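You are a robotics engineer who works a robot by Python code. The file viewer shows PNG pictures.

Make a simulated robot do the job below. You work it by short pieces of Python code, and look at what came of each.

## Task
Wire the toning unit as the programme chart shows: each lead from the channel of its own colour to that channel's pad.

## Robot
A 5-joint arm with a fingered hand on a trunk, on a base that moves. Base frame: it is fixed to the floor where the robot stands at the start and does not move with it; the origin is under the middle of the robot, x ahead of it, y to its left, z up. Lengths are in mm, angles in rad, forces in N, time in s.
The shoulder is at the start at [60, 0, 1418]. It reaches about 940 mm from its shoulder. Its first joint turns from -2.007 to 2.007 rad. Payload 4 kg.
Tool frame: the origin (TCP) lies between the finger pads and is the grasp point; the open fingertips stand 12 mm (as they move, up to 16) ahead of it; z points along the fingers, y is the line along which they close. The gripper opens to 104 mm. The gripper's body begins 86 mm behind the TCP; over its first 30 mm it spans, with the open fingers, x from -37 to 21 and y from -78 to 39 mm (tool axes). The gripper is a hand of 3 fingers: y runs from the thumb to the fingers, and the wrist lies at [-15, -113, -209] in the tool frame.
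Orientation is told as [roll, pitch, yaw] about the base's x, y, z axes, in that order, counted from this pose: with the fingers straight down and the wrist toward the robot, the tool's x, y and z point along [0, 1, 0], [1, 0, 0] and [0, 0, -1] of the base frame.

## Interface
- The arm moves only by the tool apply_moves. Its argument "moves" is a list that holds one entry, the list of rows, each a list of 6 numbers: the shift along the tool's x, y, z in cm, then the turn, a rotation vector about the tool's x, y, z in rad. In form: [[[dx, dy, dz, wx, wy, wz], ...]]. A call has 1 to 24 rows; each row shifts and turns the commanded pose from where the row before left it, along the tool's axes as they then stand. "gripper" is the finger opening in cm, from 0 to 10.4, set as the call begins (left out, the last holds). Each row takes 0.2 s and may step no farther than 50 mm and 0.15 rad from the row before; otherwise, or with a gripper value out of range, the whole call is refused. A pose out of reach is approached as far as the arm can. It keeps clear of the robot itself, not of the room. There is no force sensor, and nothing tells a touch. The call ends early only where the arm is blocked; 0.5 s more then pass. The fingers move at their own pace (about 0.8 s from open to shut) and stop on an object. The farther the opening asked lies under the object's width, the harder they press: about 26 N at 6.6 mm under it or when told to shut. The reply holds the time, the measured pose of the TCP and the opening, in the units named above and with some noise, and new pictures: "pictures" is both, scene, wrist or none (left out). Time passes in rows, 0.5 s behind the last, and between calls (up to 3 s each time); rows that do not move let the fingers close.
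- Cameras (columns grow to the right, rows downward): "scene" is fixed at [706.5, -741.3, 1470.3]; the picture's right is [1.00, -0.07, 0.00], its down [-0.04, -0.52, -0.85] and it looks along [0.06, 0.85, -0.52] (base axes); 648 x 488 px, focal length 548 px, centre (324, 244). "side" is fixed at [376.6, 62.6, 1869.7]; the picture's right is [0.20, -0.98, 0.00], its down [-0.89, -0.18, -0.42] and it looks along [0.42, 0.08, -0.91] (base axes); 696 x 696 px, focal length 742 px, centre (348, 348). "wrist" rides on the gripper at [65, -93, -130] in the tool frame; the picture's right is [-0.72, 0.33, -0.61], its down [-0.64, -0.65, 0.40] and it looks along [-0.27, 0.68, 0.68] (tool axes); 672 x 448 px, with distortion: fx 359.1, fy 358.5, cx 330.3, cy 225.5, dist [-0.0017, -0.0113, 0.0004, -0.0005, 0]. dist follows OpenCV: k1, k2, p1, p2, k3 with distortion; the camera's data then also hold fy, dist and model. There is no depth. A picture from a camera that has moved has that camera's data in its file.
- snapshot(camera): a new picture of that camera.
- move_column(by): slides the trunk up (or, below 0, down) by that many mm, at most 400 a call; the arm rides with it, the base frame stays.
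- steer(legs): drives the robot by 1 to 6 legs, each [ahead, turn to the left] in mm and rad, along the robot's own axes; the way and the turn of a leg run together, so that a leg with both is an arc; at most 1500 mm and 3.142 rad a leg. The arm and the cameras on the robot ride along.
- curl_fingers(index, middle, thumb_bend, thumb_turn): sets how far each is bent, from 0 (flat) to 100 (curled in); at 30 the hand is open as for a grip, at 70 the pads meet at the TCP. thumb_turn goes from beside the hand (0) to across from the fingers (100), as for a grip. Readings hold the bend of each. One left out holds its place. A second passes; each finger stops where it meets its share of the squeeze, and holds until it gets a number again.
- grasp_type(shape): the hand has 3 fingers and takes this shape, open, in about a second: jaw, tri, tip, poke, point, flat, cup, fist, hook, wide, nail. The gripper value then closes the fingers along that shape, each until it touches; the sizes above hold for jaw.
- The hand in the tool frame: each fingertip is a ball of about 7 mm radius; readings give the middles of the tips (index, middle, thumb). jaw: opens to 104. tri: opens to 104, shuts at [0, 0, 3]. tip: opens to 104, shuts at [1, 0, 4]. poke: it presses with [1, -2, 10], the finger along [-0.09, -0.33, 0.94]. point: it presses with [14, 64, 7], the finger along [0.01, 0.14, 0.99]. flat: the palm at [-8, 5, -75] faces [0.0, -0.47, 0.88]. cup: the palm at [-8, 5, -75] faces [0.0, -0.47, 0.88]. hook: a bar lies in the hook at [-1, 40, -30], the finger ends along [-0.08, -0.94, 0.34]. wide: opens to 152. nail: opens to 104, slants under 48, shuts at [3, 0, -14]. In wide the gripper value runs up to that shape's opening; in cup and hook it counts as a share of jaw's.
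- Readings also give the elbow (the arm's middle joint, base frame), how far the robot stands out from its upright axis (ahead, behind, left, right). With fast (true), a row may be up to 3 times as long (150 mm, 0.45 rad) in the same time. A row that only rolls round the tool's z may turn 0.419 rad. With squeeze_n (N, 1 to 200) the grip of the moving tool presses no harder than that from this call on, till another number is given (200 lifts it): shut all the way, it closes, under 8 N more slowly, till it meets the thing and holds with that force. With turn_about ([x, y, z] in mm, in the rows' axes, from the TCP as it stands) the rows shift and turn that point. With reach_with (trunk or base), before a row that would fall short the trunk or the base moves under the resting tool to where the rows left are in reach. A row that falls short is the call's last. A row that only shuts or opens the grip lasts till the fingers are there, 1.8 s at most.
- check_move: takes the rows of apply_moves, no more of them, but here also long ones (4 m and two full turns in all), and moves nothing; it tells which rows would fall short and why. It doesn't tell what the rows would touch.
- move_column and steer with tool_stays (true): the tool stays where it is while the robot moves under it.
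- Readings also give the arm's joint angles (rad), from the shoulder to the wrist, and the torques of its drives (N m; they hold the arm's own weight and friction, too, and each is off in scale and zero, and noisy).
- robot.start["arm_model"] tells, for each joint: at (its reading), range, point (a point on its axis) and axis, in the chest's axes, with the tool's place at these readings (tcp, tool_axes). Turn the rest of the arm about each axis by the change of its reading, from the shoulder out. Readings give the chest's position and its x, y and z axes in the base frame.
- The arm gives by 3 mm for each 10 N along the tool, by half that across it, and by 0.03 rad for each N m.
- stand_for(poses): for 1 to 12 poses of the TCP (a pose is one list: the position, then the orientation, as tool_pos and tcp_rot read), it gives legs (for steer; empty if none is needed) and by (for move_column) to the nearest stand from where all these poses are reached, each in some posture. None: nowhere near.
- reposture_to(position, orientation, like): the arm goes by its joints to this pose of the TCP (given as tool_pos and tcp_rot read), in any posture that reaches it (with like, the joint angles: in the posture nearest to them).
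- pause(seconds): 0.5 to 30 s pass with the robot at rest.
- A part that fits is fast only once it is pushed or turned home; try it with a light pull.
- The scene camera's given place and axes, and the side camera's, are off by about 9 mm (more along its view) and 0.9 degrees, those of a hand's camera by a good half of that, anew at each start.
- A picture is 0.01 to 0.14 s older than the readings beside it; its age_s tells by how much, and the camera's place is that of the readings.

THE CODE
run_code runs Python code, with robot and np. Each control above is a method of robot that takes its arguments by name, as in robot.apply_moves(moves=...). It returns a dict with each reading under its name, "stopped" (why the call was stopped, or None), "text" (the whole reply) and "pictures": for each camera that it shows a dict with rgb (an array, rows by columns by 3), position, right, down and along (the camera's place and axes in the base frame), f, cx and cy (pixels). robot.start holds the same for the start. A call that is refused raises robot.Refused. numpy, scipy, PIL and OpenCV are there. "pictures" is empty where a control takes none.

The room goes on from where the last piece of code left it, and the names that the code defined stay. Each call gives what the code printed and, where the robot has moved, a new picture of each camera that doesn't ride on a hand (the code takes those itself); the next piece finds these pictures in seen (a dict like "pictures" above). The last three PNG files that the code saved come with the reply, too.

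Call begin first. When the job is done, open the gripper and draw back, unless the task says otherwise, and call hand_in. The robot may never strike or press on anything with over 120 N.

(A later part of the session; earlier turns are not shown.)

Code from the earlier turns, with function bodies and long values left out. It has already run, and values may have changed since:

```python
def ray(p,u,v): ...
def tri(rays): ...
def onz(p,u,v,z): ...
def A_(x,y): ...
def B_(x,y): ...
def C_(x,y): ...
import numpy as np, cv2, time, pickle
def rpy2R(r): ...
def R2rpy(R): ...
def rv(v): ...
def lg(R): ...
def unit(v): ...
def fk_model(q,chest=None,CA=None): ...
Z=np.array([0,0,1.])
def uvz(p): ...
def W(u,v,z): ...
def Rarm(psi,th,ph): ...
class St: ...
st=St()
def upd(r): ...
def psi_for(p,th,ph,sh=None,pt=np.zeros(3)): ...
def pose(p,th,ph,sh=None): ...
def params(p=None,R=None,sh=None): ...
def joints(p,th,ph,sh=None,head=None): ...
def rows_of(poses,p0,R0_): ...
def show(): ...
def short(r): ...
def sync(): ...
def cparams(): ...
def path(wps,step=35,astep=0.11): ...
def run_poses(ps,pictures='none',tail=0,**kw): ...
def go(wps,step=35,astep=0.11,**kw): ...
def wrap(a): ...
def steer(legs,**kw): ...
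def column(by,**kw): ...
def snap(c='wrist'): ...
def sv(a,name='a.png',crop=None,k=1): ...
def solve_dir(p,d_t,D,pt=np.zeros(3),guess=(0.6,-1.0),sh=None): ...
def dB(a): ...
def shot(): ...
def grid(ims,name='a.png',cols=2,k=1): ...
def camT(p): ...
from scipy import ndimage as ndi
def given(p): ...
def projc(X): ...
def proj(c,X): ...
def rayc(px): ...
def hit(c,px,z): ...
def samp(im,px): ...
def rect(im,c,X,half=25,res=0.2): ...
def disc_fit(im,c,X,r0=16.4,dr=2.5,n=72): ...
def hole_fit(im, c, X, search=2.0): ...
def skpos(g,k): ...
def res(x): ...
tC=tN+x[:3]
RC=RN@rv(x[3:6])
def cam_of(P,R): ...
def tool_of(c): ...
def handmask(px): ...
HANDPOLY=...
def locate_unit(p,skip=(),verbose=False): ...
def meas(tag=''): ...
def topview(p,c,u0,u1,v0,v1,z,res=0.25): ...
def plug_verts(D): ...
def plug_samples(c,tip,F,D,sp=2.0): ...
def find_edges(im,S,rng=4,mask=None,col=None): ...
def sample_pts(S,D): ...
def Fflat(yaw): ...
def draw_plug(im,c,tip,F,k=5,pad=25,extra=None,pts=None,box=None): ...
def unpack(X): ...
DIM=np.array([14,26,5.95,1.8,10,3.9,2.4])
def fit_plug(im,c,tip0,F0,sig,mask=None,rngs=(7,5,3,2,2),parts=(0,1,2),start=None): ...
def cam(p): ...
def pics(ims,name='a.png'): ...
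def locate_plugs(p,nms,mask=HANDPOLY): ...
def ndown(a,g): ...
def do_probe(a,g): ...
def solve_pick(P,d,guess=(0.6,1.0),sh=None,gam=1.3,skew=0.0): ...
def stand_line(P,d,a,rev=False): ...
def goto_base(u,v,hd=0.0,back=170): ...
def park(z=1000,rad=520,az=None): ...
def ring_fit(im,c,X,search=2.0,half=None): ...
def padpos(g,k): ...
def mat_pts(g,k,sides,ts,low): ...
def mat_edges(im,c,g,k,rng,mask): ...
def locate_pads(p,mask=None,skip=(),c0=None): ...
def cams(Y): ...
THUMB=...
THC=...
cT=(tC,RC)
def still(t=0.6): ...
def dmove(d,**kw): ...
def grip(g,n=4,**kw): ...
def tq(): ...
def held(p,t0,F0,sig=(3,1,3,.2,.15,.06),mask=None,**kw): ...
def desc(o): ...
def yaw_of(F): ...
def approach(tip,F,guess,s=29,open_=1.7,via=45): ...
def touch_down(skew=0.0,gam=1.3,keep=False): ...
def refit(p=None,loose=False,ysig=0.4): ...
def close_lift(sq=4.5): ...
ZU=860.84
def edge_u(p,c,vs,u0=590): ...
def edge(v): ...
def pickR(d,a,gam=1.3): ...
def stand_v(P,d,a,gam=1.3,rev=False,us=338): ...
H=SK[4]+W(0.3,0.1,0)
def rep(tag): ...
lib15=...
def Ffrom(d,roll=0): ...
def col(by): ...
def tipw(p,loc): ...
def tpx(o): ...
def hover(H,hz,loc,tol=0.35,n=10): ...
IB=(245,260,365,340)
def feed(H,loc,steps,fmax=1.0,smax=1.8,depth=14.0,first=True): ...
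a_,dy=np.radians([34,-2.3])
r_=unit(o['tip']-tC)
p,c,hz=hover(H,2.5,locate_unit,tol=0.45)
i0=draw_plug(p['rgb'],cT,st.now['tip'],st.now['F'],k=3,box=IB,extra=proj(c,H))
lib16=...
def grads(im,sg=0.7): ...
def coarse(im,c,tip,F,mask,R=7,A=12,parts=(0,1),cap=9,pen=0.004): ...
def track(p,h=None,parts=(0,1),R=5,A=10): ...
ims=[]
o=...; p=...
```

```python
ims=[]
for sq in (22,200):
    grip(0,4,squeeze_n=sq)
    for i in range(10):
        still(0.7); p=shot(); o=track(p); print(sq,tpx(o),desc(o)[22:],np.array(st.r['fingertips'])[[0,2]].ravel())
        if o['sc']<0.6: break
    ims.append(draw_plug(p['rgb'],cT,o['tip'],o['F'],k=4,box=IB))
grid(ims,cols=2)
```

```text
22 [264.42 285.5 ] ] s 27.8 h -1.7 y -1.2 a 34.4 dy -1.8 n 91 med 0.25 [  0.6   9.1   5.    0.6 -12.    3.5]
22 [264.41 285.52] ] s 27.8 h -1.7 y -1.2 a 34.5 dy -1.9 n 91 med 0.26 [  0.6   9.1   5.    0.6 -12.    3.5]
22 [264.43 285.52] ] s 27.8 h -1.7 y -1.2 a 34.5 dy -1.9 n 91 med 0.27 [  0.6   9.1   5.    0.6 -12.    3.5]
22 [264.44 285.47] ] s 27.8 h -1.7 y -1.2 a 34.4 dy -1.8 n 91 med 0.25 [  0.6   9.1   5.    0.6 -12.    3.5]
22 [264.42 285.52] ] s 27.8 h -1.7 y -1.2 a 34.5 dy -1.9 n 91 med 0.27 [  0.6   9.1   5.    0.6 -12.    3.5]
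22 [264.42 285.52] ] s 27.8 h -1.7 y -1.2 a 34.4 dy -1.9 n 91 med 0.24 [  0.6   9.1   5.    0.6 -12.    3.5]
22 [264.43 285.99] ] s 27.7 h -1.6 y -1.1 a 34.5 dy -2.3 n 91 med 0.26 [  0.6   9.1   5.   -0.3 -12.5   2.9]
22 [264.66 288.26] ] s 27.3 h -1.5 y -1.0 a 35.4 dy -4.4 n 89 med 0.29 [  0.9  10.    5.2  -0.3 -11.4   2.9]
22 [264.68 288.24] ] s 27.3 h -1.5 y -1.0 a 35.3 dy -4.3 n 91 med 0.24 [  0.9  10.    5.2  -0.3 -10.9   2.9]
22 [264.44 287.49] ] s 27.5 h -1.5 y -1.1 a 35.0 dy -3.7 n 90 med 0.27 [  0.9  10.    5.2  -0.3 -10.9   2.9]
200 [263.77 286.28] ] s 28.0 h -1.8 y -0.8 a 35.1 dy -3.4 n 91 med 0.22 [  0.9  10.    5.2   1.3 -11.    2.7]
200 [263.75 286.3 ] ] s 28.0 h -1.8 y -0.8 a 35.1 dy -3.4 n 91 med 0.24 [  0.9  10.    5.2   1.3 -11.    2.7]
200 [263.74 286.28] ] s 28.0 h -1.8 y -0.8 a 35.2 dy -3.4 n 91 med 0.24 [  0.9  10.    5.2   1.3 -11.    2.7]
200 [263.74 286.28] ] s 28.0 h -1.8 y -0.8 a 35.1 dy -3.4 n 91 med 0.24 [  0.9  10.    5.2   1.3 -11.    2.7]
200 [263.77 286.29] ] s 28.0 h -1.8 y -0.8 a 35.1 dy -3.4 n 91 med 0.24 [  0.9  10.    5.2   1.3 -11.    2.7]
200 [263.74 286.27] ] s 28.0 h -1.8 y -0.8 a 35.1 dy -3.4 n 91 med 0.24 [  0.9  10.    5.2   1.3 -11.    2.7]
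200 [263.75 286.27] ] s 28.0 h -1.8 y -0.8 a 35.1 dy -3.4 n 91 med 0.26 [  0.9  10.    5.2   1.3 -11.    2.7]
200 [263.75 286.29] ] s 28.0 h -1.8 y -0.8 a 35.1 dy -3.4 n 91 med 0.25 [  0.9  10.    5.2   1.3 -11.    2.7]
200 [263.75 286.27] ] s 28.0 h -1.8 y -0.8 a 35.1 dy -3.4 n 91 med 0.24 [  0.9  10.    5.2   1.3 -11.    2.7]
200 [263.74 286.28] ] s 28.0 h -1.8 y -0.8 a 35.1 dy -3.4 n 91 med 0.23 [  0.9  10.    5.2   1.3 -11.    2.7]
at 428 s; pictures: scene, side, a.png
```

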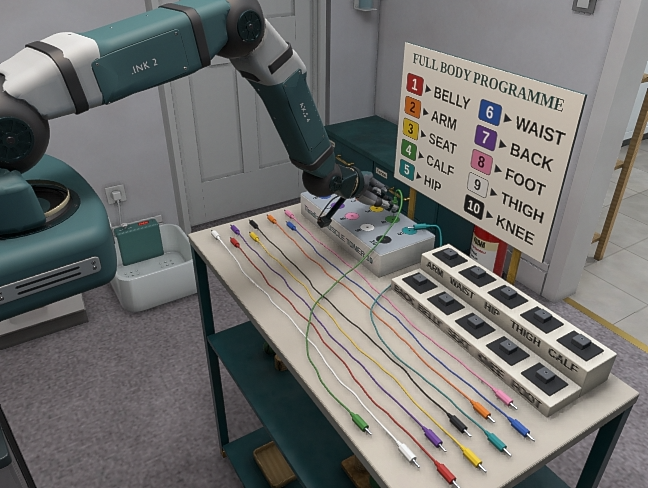

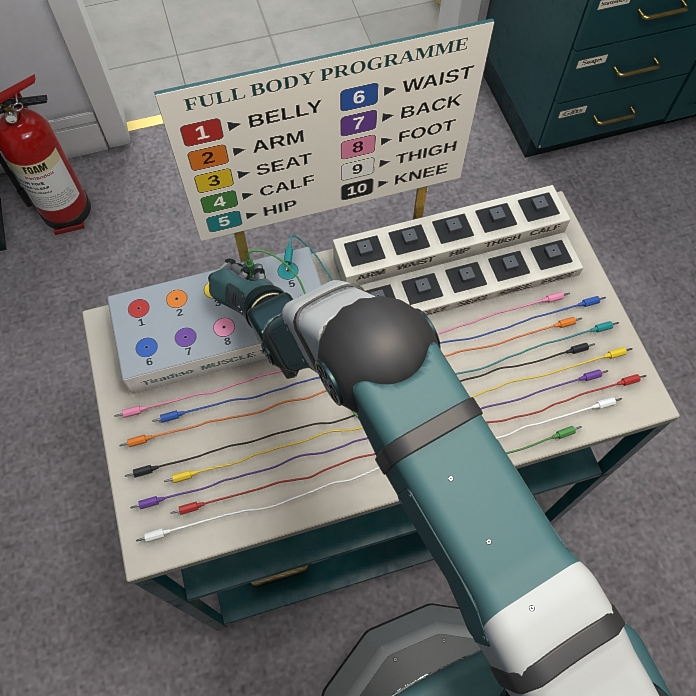

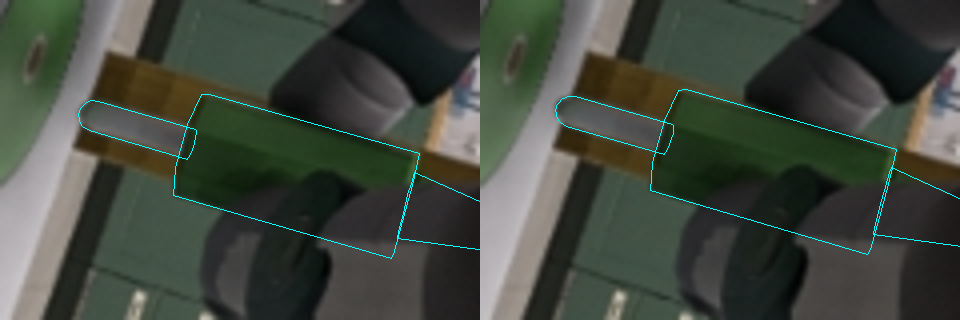

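```python
lib17 = r'''
def feed(H,loc,steps,fmax=1.0,smax=1.8,depth=14.0,first=True,quiet=False):
    if first: st.t0=tq(); st.cur=st.now; st.ims=[]; st.dep=-3
    h0=st.now; cur=st.cur
    for i,s in enumerate(steps):
        col(-s); p=shot(); c,k,_=loc(p); Pt,Rt=tool_of(c); e=H-(Pt+Rt@h0['tip']); dt=tq()-st.t0
        cur=track(p,cur,parts=(0,1) if st.dep<5 else (1,),R=3,A=6)
        sl=Rt@((cur['tip']-14*cur['F'][:,0])-(h0['tip']-14*h0['F'][:,0])); dep=e[2]-sl[2]; st.dep=dep
        if not quiet: print('%s depth %.1f slip %s tilt %.1f dq %s n%d'%(uvz(-e),dep,uvz(sl),np.degrees(np.arccos(-(Rt@cur['F'][:,0])[2])),dt[1:4],k))
        st.ims.append(draw_plug(p['rgb'],cT,cur['tip'],cur['F'],k=3,box=IB,extra=proj(c,H)))
        if dt[3]>fmax or dep>depth or np.linalg.norm(sl)>smax: break
    st.cur=cur; st.force=dt[3]; st.sl=sl; st.e=e; return dep
'''
exec(lib17); open('lib17.py','w').write(lib17)
st.h=o; col(-5)
p,c,hz=hover(H,2.5,locate_unit,tol=0.45)
i0=draw_plug(p['rgb'],cT,st.now['tip'],st.now['F'],k=3,box=IB,extra=proj(c,H))
if hz: feed(H,locate_unit,[hz+0.3]+[1.0]*6,fmax=0.35,smax=1.0)
grid([i0]+st.ims,cols=4)
```

```text
err [-0.3   3.93  0.4 ] 6 [263.85 286.29] 0.27
 err [-0.18  0.19  0.37] 6 [263.86 286.19] 0.25
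[ 0.55 -0.06  0.06] depth 0.0 slip [-0.13  0.11 -0.07] tilt 1.5 dq [0.6  0.14 0.02] n6
[ 0.51 -0.01 -1.01] depth 1.0 slip [-0.55  0.31  0.  ] tilt 3.1 dq [-0.24  0.44  0.09] n6
[ 0.49 -0.05 -1.61] depth 1.3 slip [-0.92 -0.05  0.27] tilt 4.8 dq [-0.31  0.26  0.06] n6
[ 0.19 -0.23 -3.1 ] depth 2.6 slip [-1.08  0.01  0.54] tilt 5.6 dq [ 0.61 -0.41  0.06] n6
at 432 s; pictures: scene, side, a.png
```

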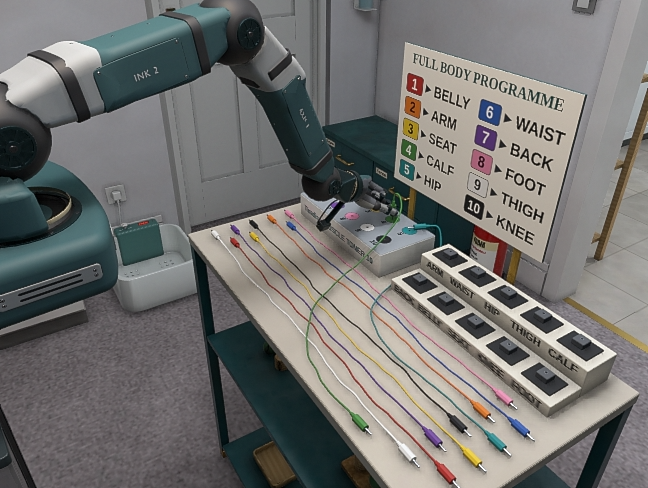

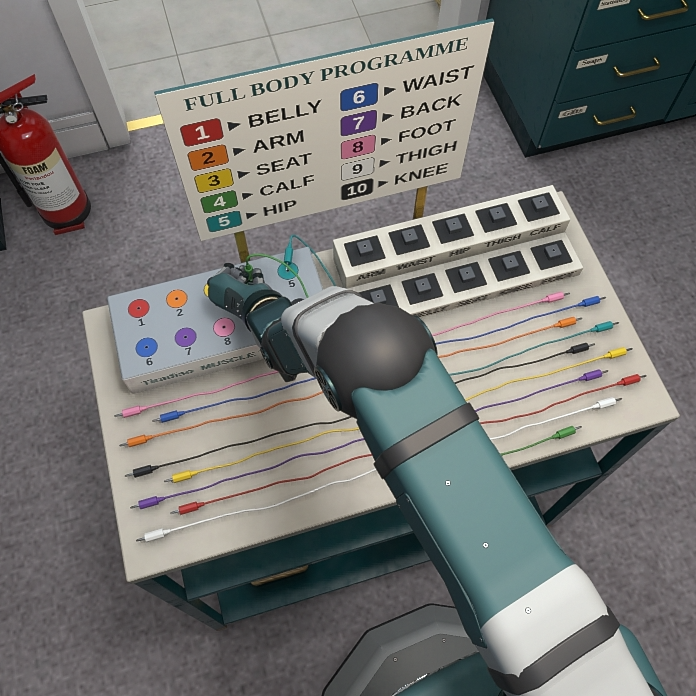

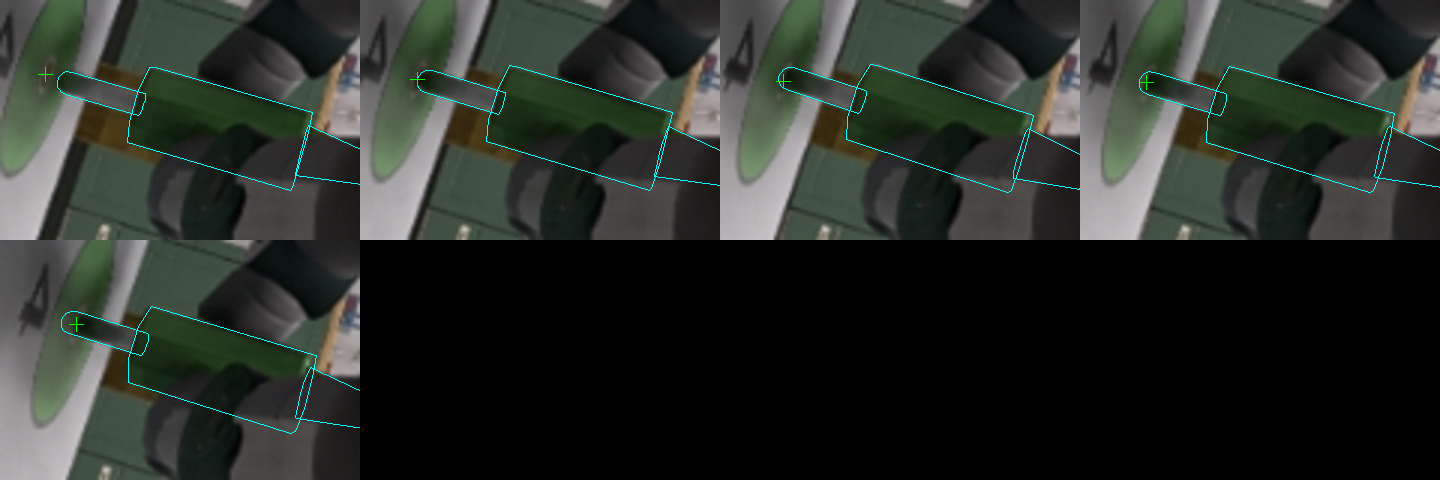

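```python
lib18 = r'''
def track2(p,h,parts=(0,1),R=6,A=12):
    # in-picture shift and turn only, from a fixed reference
    d=h['F'][:,0]; ctr=h['tip']-28*d
    sc,dx,dy,a=coarse(p['rgb'],cT,h['tip'],h['F'],THC,R,A,parts)
    r=unit(ctr-tC); D=np.linalg.norm(ctr-tC); px=projc((ctr-tC)@RC)[0]+[dx,dy]; c2=tC+D*(RC@rayc(px)[0])
    F=rv(r*a)@h['F']; return dict(tip=c2+28*F[:,0],F=F,sc=sc,n=0,med=0,rot=np.degrees(a))
def feed(H,loc,steps,fmax=1.0,smax=1.8,depth=14.0,first=True,quiet=False):
    if first: st.t0=tq(); st.ims=[]; st.dep=-3
    h0=st.now
    for i,s in enumerate(steps):
        col(-s); p=shot(); c,k,_=loc(p); Pt,Rt=tool_of(c); e=H-(Pt+Rt@h0['tip']); dt=tq()-st.t0
        cur=track2(p,h0,parts=(0,1) if st.dep<4 else (1,))
        sl=Rt@((cur['tip']-14*cur['F'][:,0])-(h0['tip']-14*h0['F'][:,0])); dep=e[2]-sl[2]; st.dep=dep
        if not quiet: print('%s depth %.1f slip %s rot %.0f sc %.2f dq %s n%d'%(uvz(-e),dep,uvz(sl),cur['rot'],cur['sc'],dt[1:4],k))
        st.ims.append(draw_plug(p['rgb'],cT,cur['tip'],cur['F'],k=3,box=IB,extra=proj(c,H)))
        if dt[3]>fmax or dep>depth or np.linalg.norm(sl)>smax: break
    st.cur=cur; st.force=dt[3]; st.sl=sl; st.e=e; return dep
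'''
exec(lib18); open('lib18.py','w').write(lib18)
st.ims=[]; feed(H,locate_unit,[1.0]*20,fmax=2.2,smax=3.0,first=False); grid(st.ims[-12:],cols=4); print(st.r['fingertips'])
```

```text
[ 0.78 -0.12 -3.06] depth 2.6 slip [0.04 0.16 0.51] rot 1 sc 0.78 dq [1.43 0.16 0.31] n6
[ 0.35 -0.14 -4.05] depth 3.9 slip [ 0.02 -0.19  0.13] rot 1 sc 0.77 dq [1.66 0.4  0.46] n6
[ 0.48  0.17 -4.67] depth 4.1 slip [ 0.06 -0.29  0.58] rot 0 sc 0.77 dq [1.51 1.28 0.48] n6
[ 0.02 -0.   -6.38] depth 6.1 slip [ 0.04 -0.39  0.3 ] rot -1 sc 0.88 dq [2.52 0.86 0.51] n6
[ 0.15  0.05 -6.5 ] depth 6.2 slip [ 0.03 -0.15  0.29] rot 0 sc 0.89 dq [2.72 1.09 0.47] n6
[ 0.13  0.09 -7.38] depth 6.7 slip [ 0.06 -0.01  0.73] rot 0 sc 0.89 dq [2.51 0.99 0.58] n6
[ 0.42 -0.02 -8.8 ] depth 8.1 slip [ 0.07 -0.25  0.74] rot -1 sc 0.88 dq [2.68 1.62 0.9 ] n6
[ 0.27  0.03 -8.81] depth 7.8 slip [ 0.09 -0.16  1.02] rot 0 sc 0.87 dq [3.74 2.   1.01] n6
[ 0.67  0.15 -9.62] depth 8.3 slip [ 0.12 -0.31  1.31] rot 0 sc 0.87 dq [3.89 2.75 1.33] n6
[  0.56   0.29 -10.01] depth 8.7 slip [ 0.12 -0.31  1.31] rot 0 sc 0.87 dq [4.03 2.78 1.48] n6
[  0.63   0.43 -10.09] depth 9.1 slip [ 0.1  -0.4   1.03] rot -1 sc 0.86 dq [4.86 2.63 1.41] n6
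[  0.77   0.37 -10.56] depth 9.3 slip [ 0.12 -0.31  1.31] rot 0 sc 0.87 dq [5.83 2.91 1.71] n6
[  0.67   0.19 -11.02] depth 10.0 slip [ 0.09 -0.16  1.02] rot 0 sc 0.86 dq [6.92 3.49 2.08] n6
[  0.29  -0.06 -11.77] depth 10.2 slip [ 0.13 -0.24  1.53] rot 0 sc 0.87 dq [7.17 3.78 2.22] n6
[[0.3, 9.1, 4.3], [-8.0, -1.9, -59.2], [-1.0, -10.0, 2.0]]
at 441 s; pictures: scene, side, a.png
```

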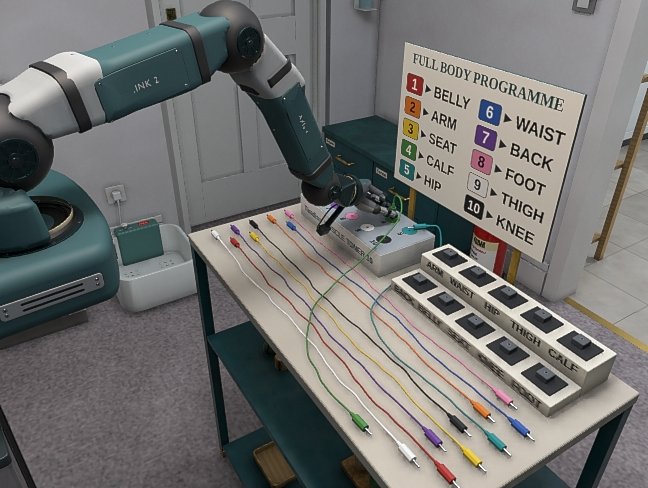

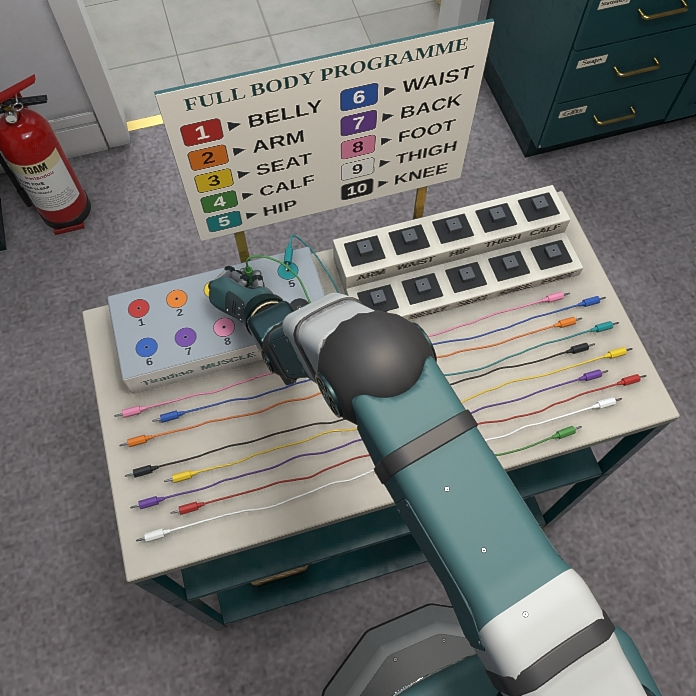

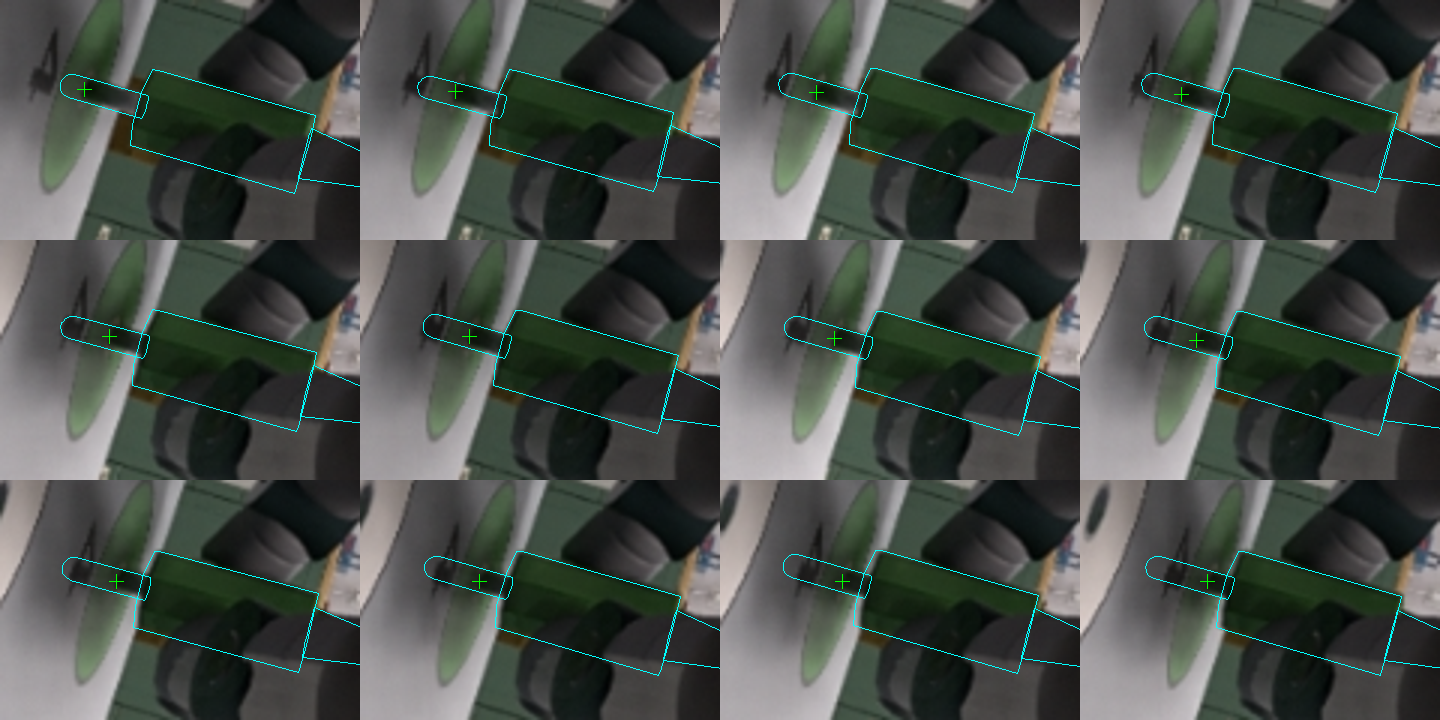

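```python
st.ims=[]; feed(H,locate_unit,[1.0]*14,fmax=4.2,smax=3.5,first=False); grid(st.ims[-8:],cols=4); print(st.r['fingertips'])
```

```text
[  1.07   0.22 -11.9 ] depth 9.9 slip [ 0.16 -0.1   1.97] rot 0 sc 0.88 dq [8.28 4.31 2.35] n6
[ -0.61   0.44 -16.14] depth 14.8 slip [ 0.11 -0.06  1.31] rot 1 sc 0.90 dq [5.88 2.91 1.89] n0
[[0.3, 9.1, 4.3], [-8.0, -1.9, -59.2], [0.3, -9.8, 1.4]]
at 442 s; pictures: scene, side, a.png
```

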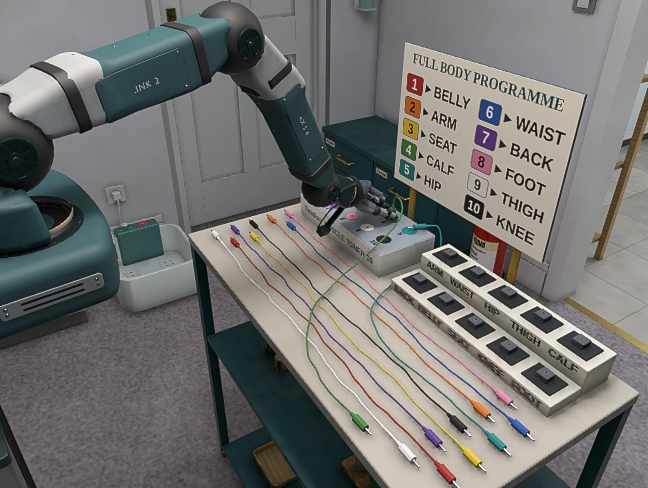

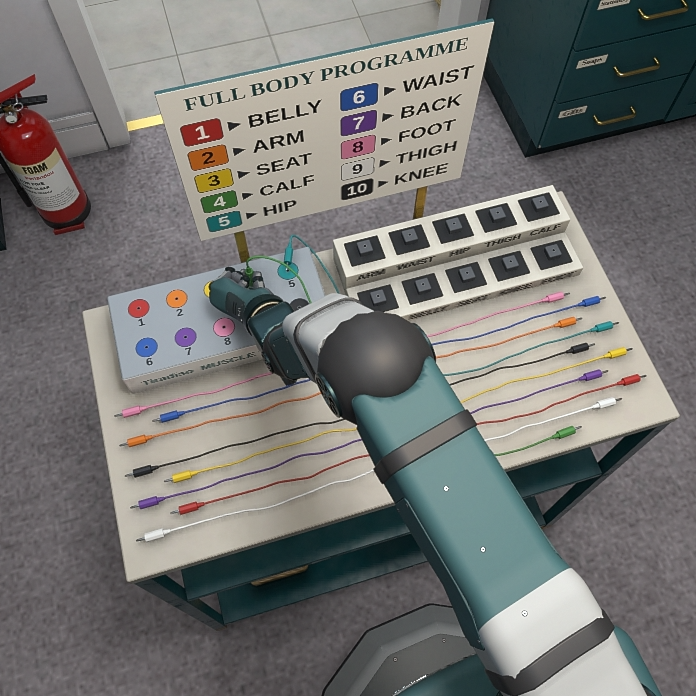

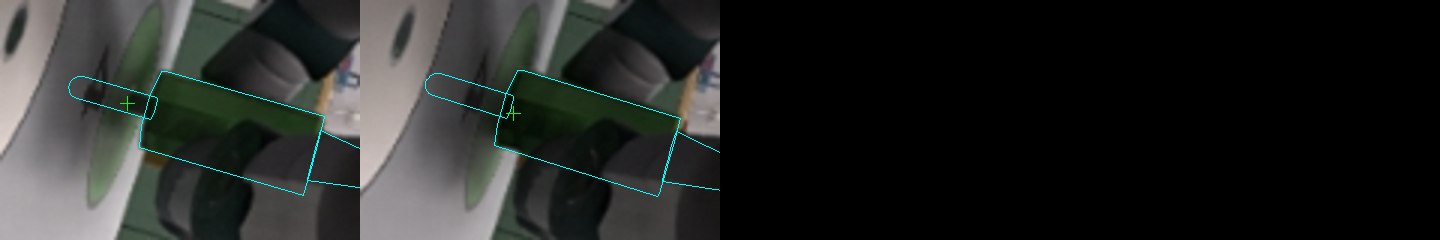

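```python
for i in range(12):
    col(1.2); dt=tq()-st.t0; p=shot(); c,k,_=locate_unit(p); Pt,Rt=tool_of(c); cur=track2(p,st.now,parts=(1,)); print(round(dt[3],2),k,uvz(Pt+Rt@cur['tip']-H))
    if dt[3]<-0.4: break
col(-2.5); grip(2.2,6)
hdir=unit(st.R[:,2]*[1,1,0]); dmove(-28*hdir+[0,0,10],step=6); dmove(-25*hdir+[0,0,30],step=10,tail=3)
p=shot(); c,k,e=locate_unit(p,skip=(4,5)); print(k,e)
Fv=np.array([-Z,st.R[:,1]*[1,1,0]/np.linalg.norm(st.R[:2,1]),np.cross(-Z,unit(st.R[:,1]*[1,1,0]))]).T
o=fit_plug(p['rgb'],c,H-[0,0,14],Fv,[2,.5,.5,.3,.03,.03],HANDPOLY,parts=(1,2),rngs=(4,3,2)); print(uvz(o['tip']-H),o['med'],o['n'])
pics([p['rgb'],draw_plug(p['rgb'],c,o['tip'],o['F'],k=4,pts=o['pts'])])
```

```text
1.62 5 [  0.43  -0.59 -13.36]
1.3 5 [  0.22  -0.95 -13.64]
0.82 5 [  0.42  -0.14 -13.54]
0.42 5 [ -0.09  -0.5  -13.76]
-0.04 6 [  0.12   0.37 -13.73]
-0.83 6 [  0.45  -0.24 -13.64]
6 0.08906567934423038
[ -0.5    0.04 -13.32] 0.2304575375826085 94
at 452 s; pictures: scene, side, a.png
```

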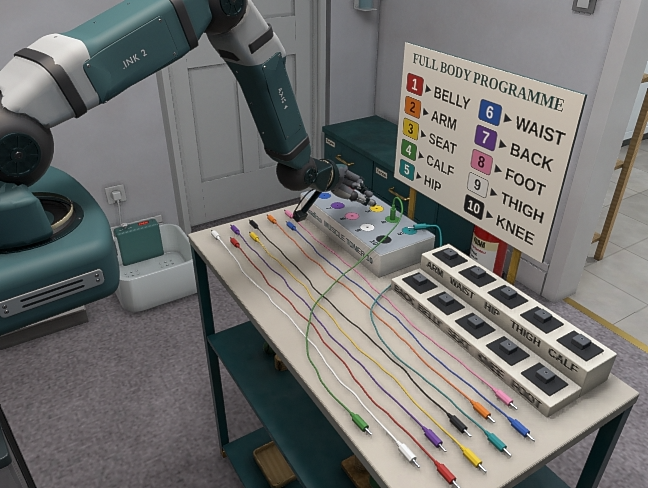

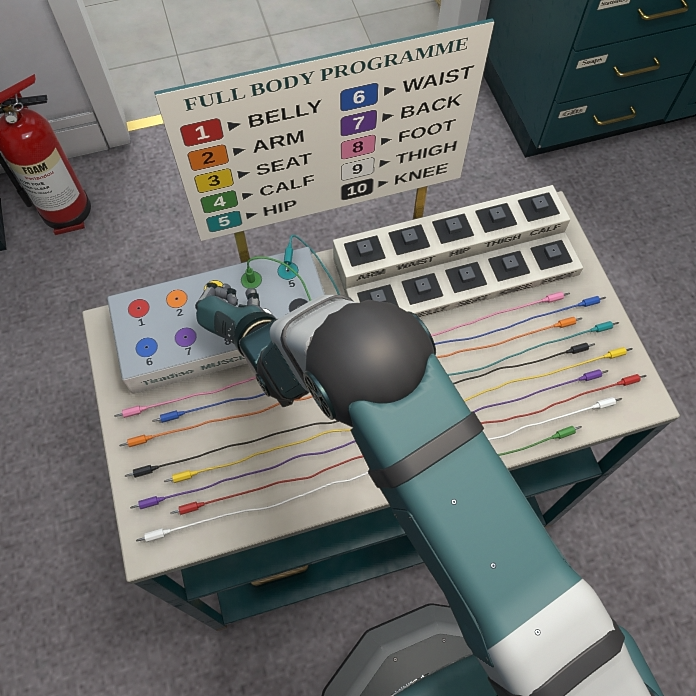

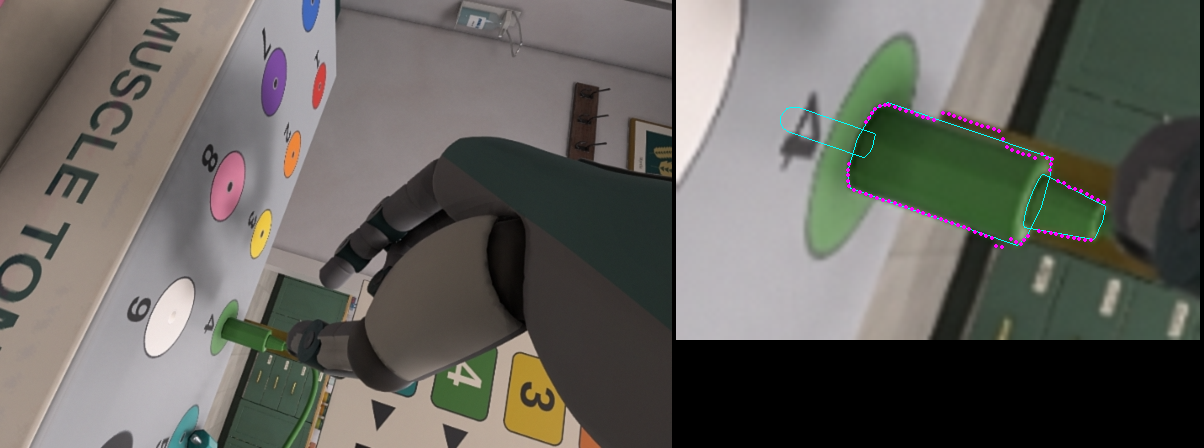

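```python
done={'greenL':4}
def reset_col(z=1248):
    d=z-st.chest[2]
    if abs(d)>5: column(d)
dmove(-40*hdir+[0,0,40]); park(); reset_col(); goto_base(280,-640,back=80)
w=solve_dir(W(945,-215,935),dB(48),-Z); print(joints(*w)); go([w]); still(0.8)
p=shot(); c,k,e=locate_unit(p,skip=(4,5)); print(k,e,uvz(tool_of(c)[0]-p['tp']))
pics([p['rgb'],topview(p,c,950,1050,-280,-140,866.8,0.25)])
```

```text
base [ 130.05 -309.09 1241.4 ] head 4.9 []
base [ 217.81 -623.48 1241.1 ] head -74.0 []
base [ 217.48 -624.1  1241.9 ] head 1.5 []
base [ 279.92 -622.86 1240.9 ] head 1.6 []
{'q1': np.float64(-0.5922041452735454), 'up': np.float64(-0.36911878526812836), 'el': np.float64(1.2014522026422516), 'wr': np.float64(-0.1969001432593802), 'ph': np.float64(-0.9816397193536449), 'D': np.float64(575.5304220982986), 'rho': np.float64(558.1560240411624)}
7 0.04252851131010971 [1.01 0.72 0.3 ]
at 473 s; pictures: scene, side, a.png
```

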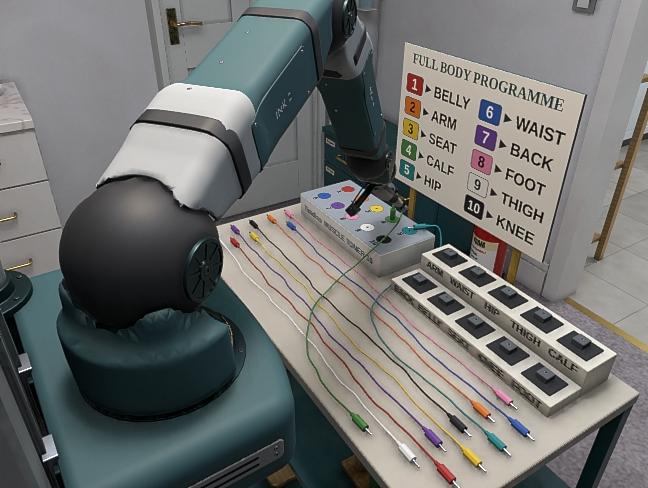

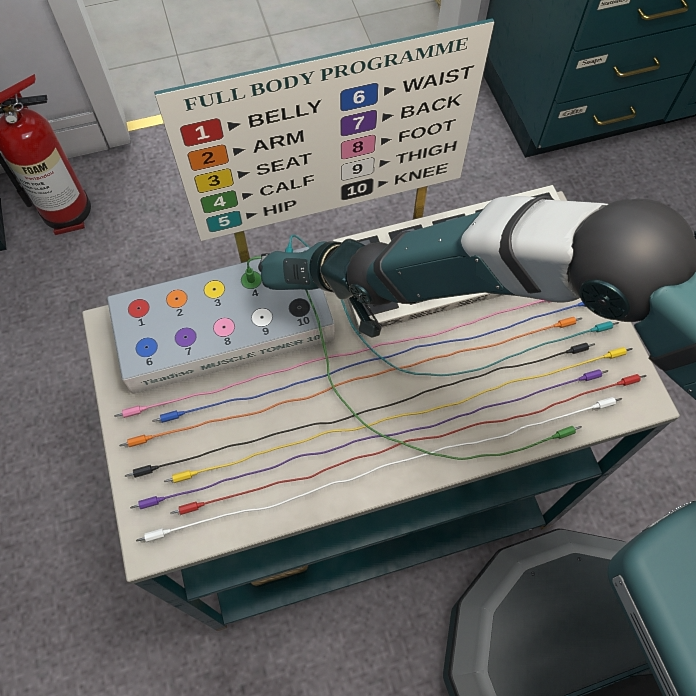

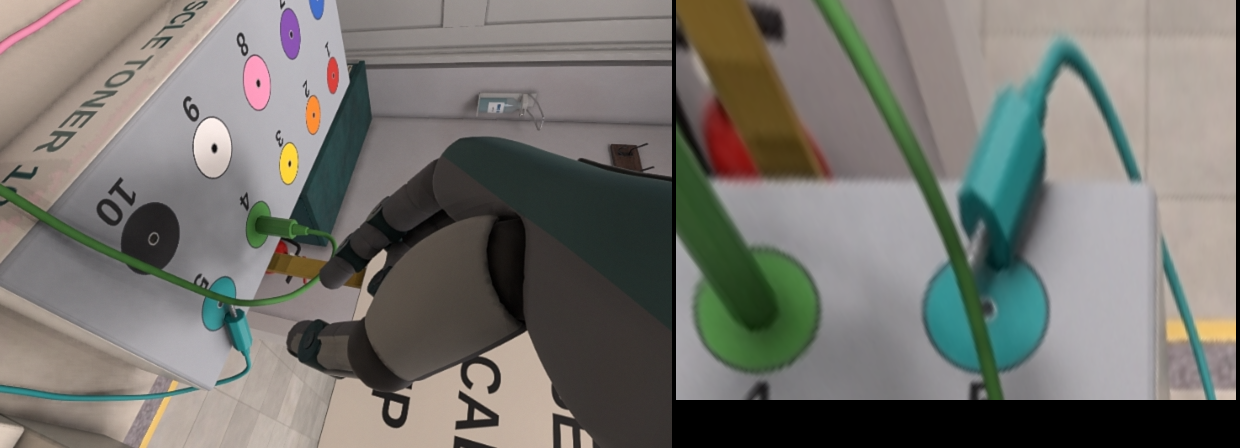

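```python
ZQ=ZU+5.8
o=fit_plug(p['rgb'],c,W(978,-213,ZQ),Fflat(np.radians(159)),[4,4,.5,.1,.04,.1],HANDPOLY,rngs=(6,4,2,2)); tip,F=o['tip'],o['F']; print(uvz(tip),uvz(F[:,0]),np.degrees(yaw_of(F)),o['med'])
i1=draw_plug(p['rgb'],c,tip,F,k=5,pts=o['pts'])
dmove(W(-60,0,30)); park(); goto_base(280,-470,back=120)
F=Fflat(yaw_of(F)); P=tip-31*F[:,0]; P[2]=ZQ
w,a=solve_pick(P,F[:,0],(0.6,-1.0),gam=9); print(a,np.degrees(w[1:]),joints(*w))
hd=-F[:,0]
go([(w[0]-70*hd+[0,0,70],w[1],w[2])],gripper=1.8,squeeze_n=8); b=st.p-st.cp; R=st.R
go([(w[0]-b-10*hd+[0,0,24],w[1],w[2])],step=10); still(0.8)
p=shot(); c,k,e=locate_unit(p,skip=(4,5)); print(k,e,uvz(tool_of(c)[0]-w[0]))
pics([i1,p['rgb'],draw_plug(p['rgb'],c,tip,F,k=3,box=(230,240,390,400))])
```

```text
[ 977.63 -211.99  866.47] [-0.93  0.38 -0.03] 157.84840981294403 0.5118253690346737
base [ 158.59 -627.8  1240.6 ] head 1.7 []
base [ 167.8  -463.01 1241.4 ] head 87.3 []
base [ 166.95 -466.3  1241.3 ] head -1.7 []
base [ 279.03 -469.12 1241.  ] head -1.7 []
-39.26470234465972 [ 44.82 -61.8 ] {'q1': np.float64(-0.4205622012072996), 'up': np.float64(-0.2507095125671774), 'el': np.float64(1.1064652432688251), 'wr': np.float64(-0.07350450232606853), 'ph': np.float64(-1.0785486532883757), 'D': np.float64(593.591628999461), 'rho': np.float64(564.2372231259544)}
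4 0.10845119657443547 [-11.56   3.93  24.41]
at 496 s; pictures: scene, side, a.png
```

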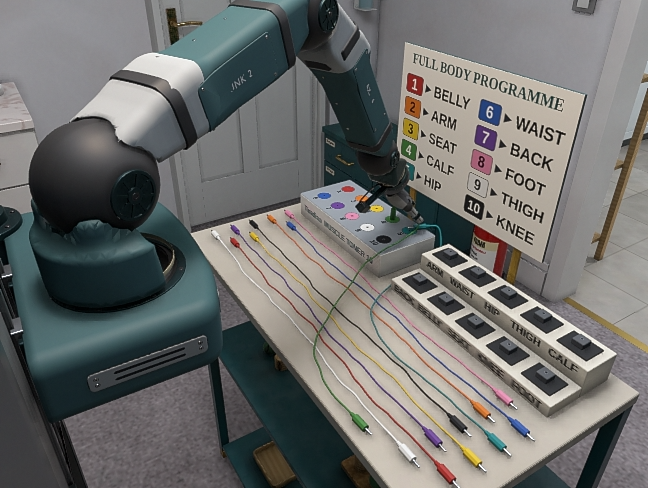

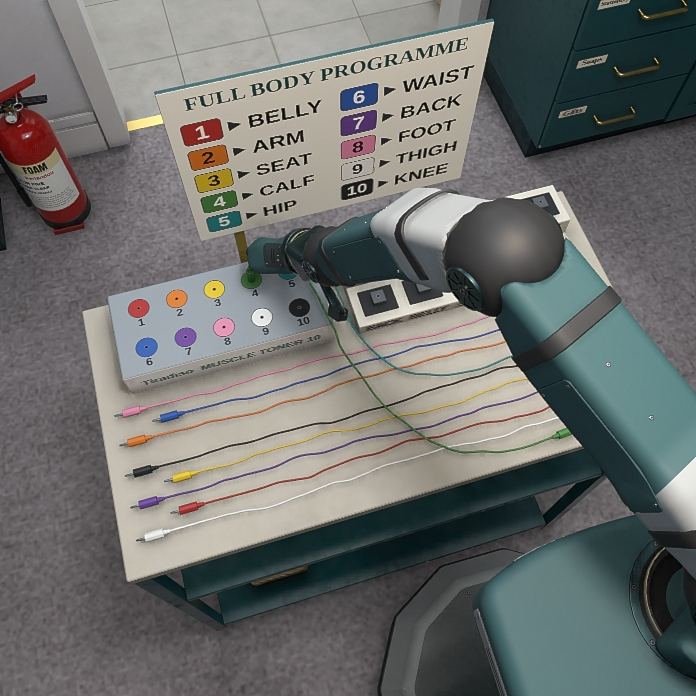

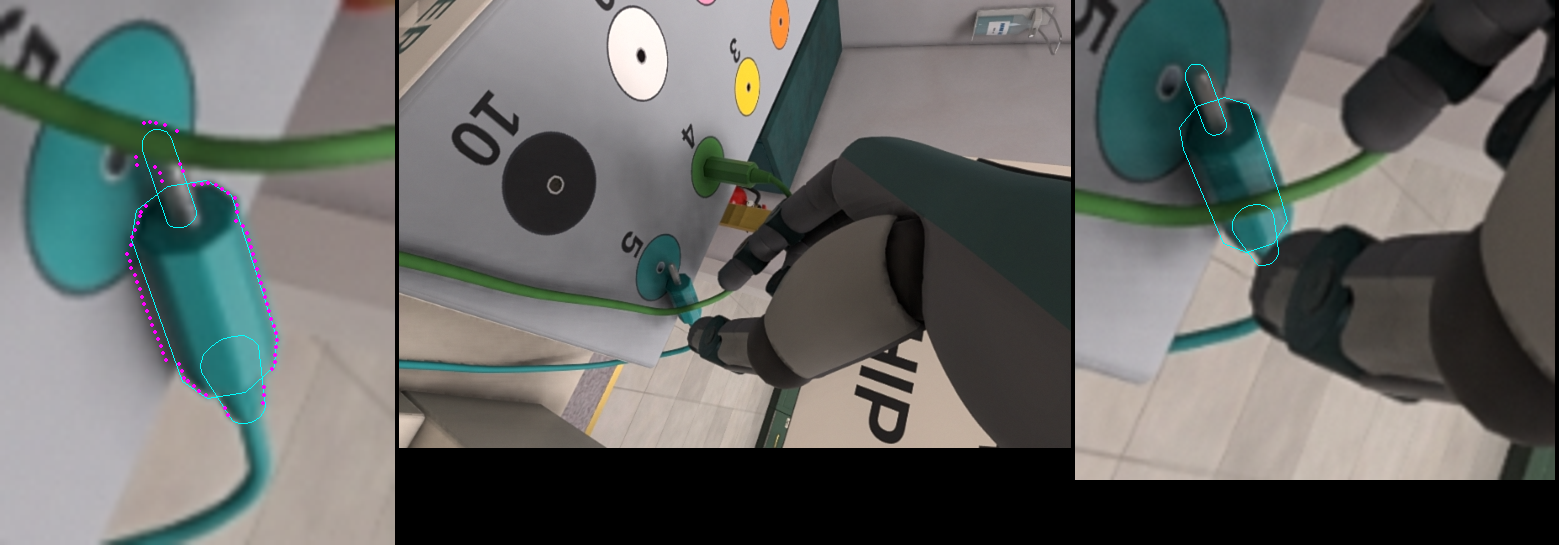

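```python
b=tool_of(c)[0]-st.cp
go([(w[0]-b-62*hd+[0,0,45],w[1],w[2]),(w[0]-b-62*hd+[0,0,80],w[1],w[2])],step=10); still(0.8); p1=shot()
go([(w[0]-b-12*hd+[0,0,72],w[1],w[2])],step=10); still(0.8); p2=shot()
pics([p1['rgb'],p2['rgb']])
```

```text
at 502 s; pictures: scene, side, a.png
```

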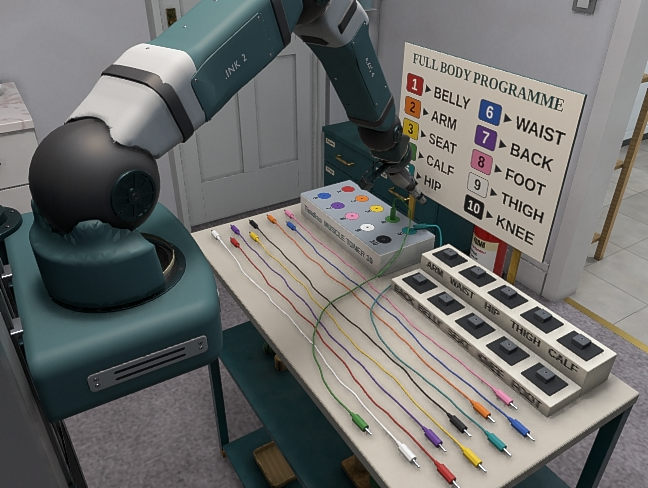

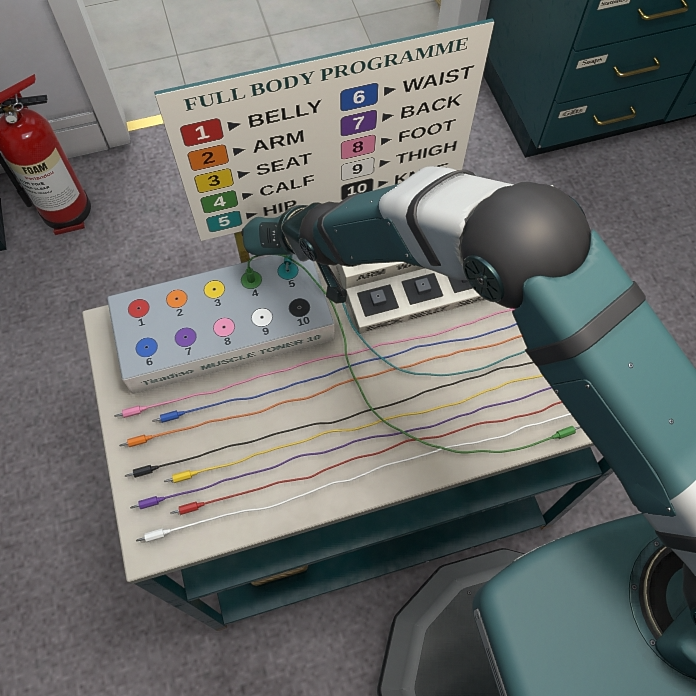

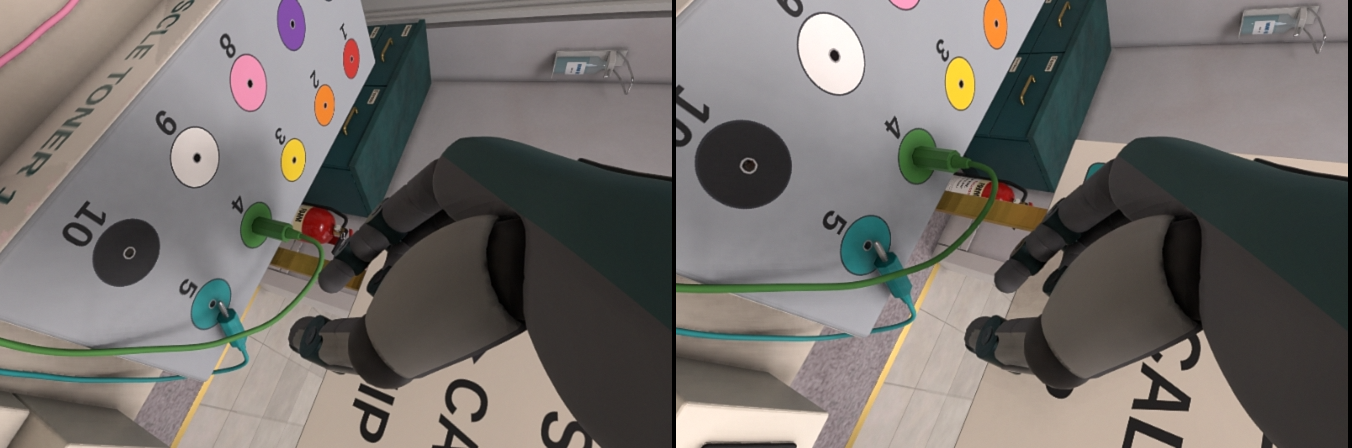

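```python
c1=locate_unit(p1,skip=(4,5))[0]; c2=locate_unit(p2,skip=(4,5))[0]
def gmask(im): im=im.astype(int); return ((im[...,1]>im[...,0]+12)&(im[...,1]>im[...,2]+18)).astype(float)
m2=gmask(p2['rgb'])
for px in [(321,262),(311,290),(285,317),(255,333),(215,344),(160,349),(100,351),(40,348)]:
    d=c1[1]@rayc(px)[0]; ts=np.arange(90,260,0.5); X=c1[0]+ts[:,None]*d; q=proj(c2,X); v=ndi.map_coordinates(m2,[q[:,1],q[:,0]],order=1)*(X[:,2]>850)
    lab,n=ndi.label(v>0.6); print(px,[uvz(X[lab==k].mean(0)).round() for k in range(1,n+1)])
```

```text
(321, 262) [array([ 964., -174.,  929.])]
(311, 290) [array([ 900., -207.,  965.]), array([ 965., -191.,  930.])]
(285, 317) [array([ 881., -221.,  972.]), array([ 968., -208.,  921.])]
(255, 333) [array([ 966., -222.,  910.])]
(215, 344) [array([ 960., -235.,  894.])]
(160, 349) [array([ 944., -247.,  878.])]
(100, 351) [array([ 929., -259.,  860.])]
(40, 348) []
at 502 s; pictures: none, as the robot has not moved
```

```python
b=tool_of(c2)[0]-st.cp
go([(w[0]-b-5*hd+[0,0,40],w[1],w[2]),(w[0]-b+[0,0,14],w[1],w[2])],step=8); still(0.8)
p=shot(); c,k,e=locate_unit(p,skip=(4,5)); print(k,e,uvz(tool_of(c)[0]-w[0]))
o=fit_plug(p['rgb'],c,tip,F,[3,3,.5,.1,.04,.1],THUMB,rngs=(5,3,2,2)); print(uvz(o['tip']),uvz(o['F'][:,0]),o['med'],o['n'])
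pics([p['rgb'],draw_plug(p['rgb'],c,o['tip'],o['F'],k=4,box=(230,240,390,400),pts=o['pts'])])
```

```text
3 0.010451939382107867 [ 0.13 -0.69 14.47]
[ 981.35 -211.02  865.67] [-0.92  0.39 -0.01] 0.44919807052300953 80
at 505 s; pictures: scene, side, a.png
```

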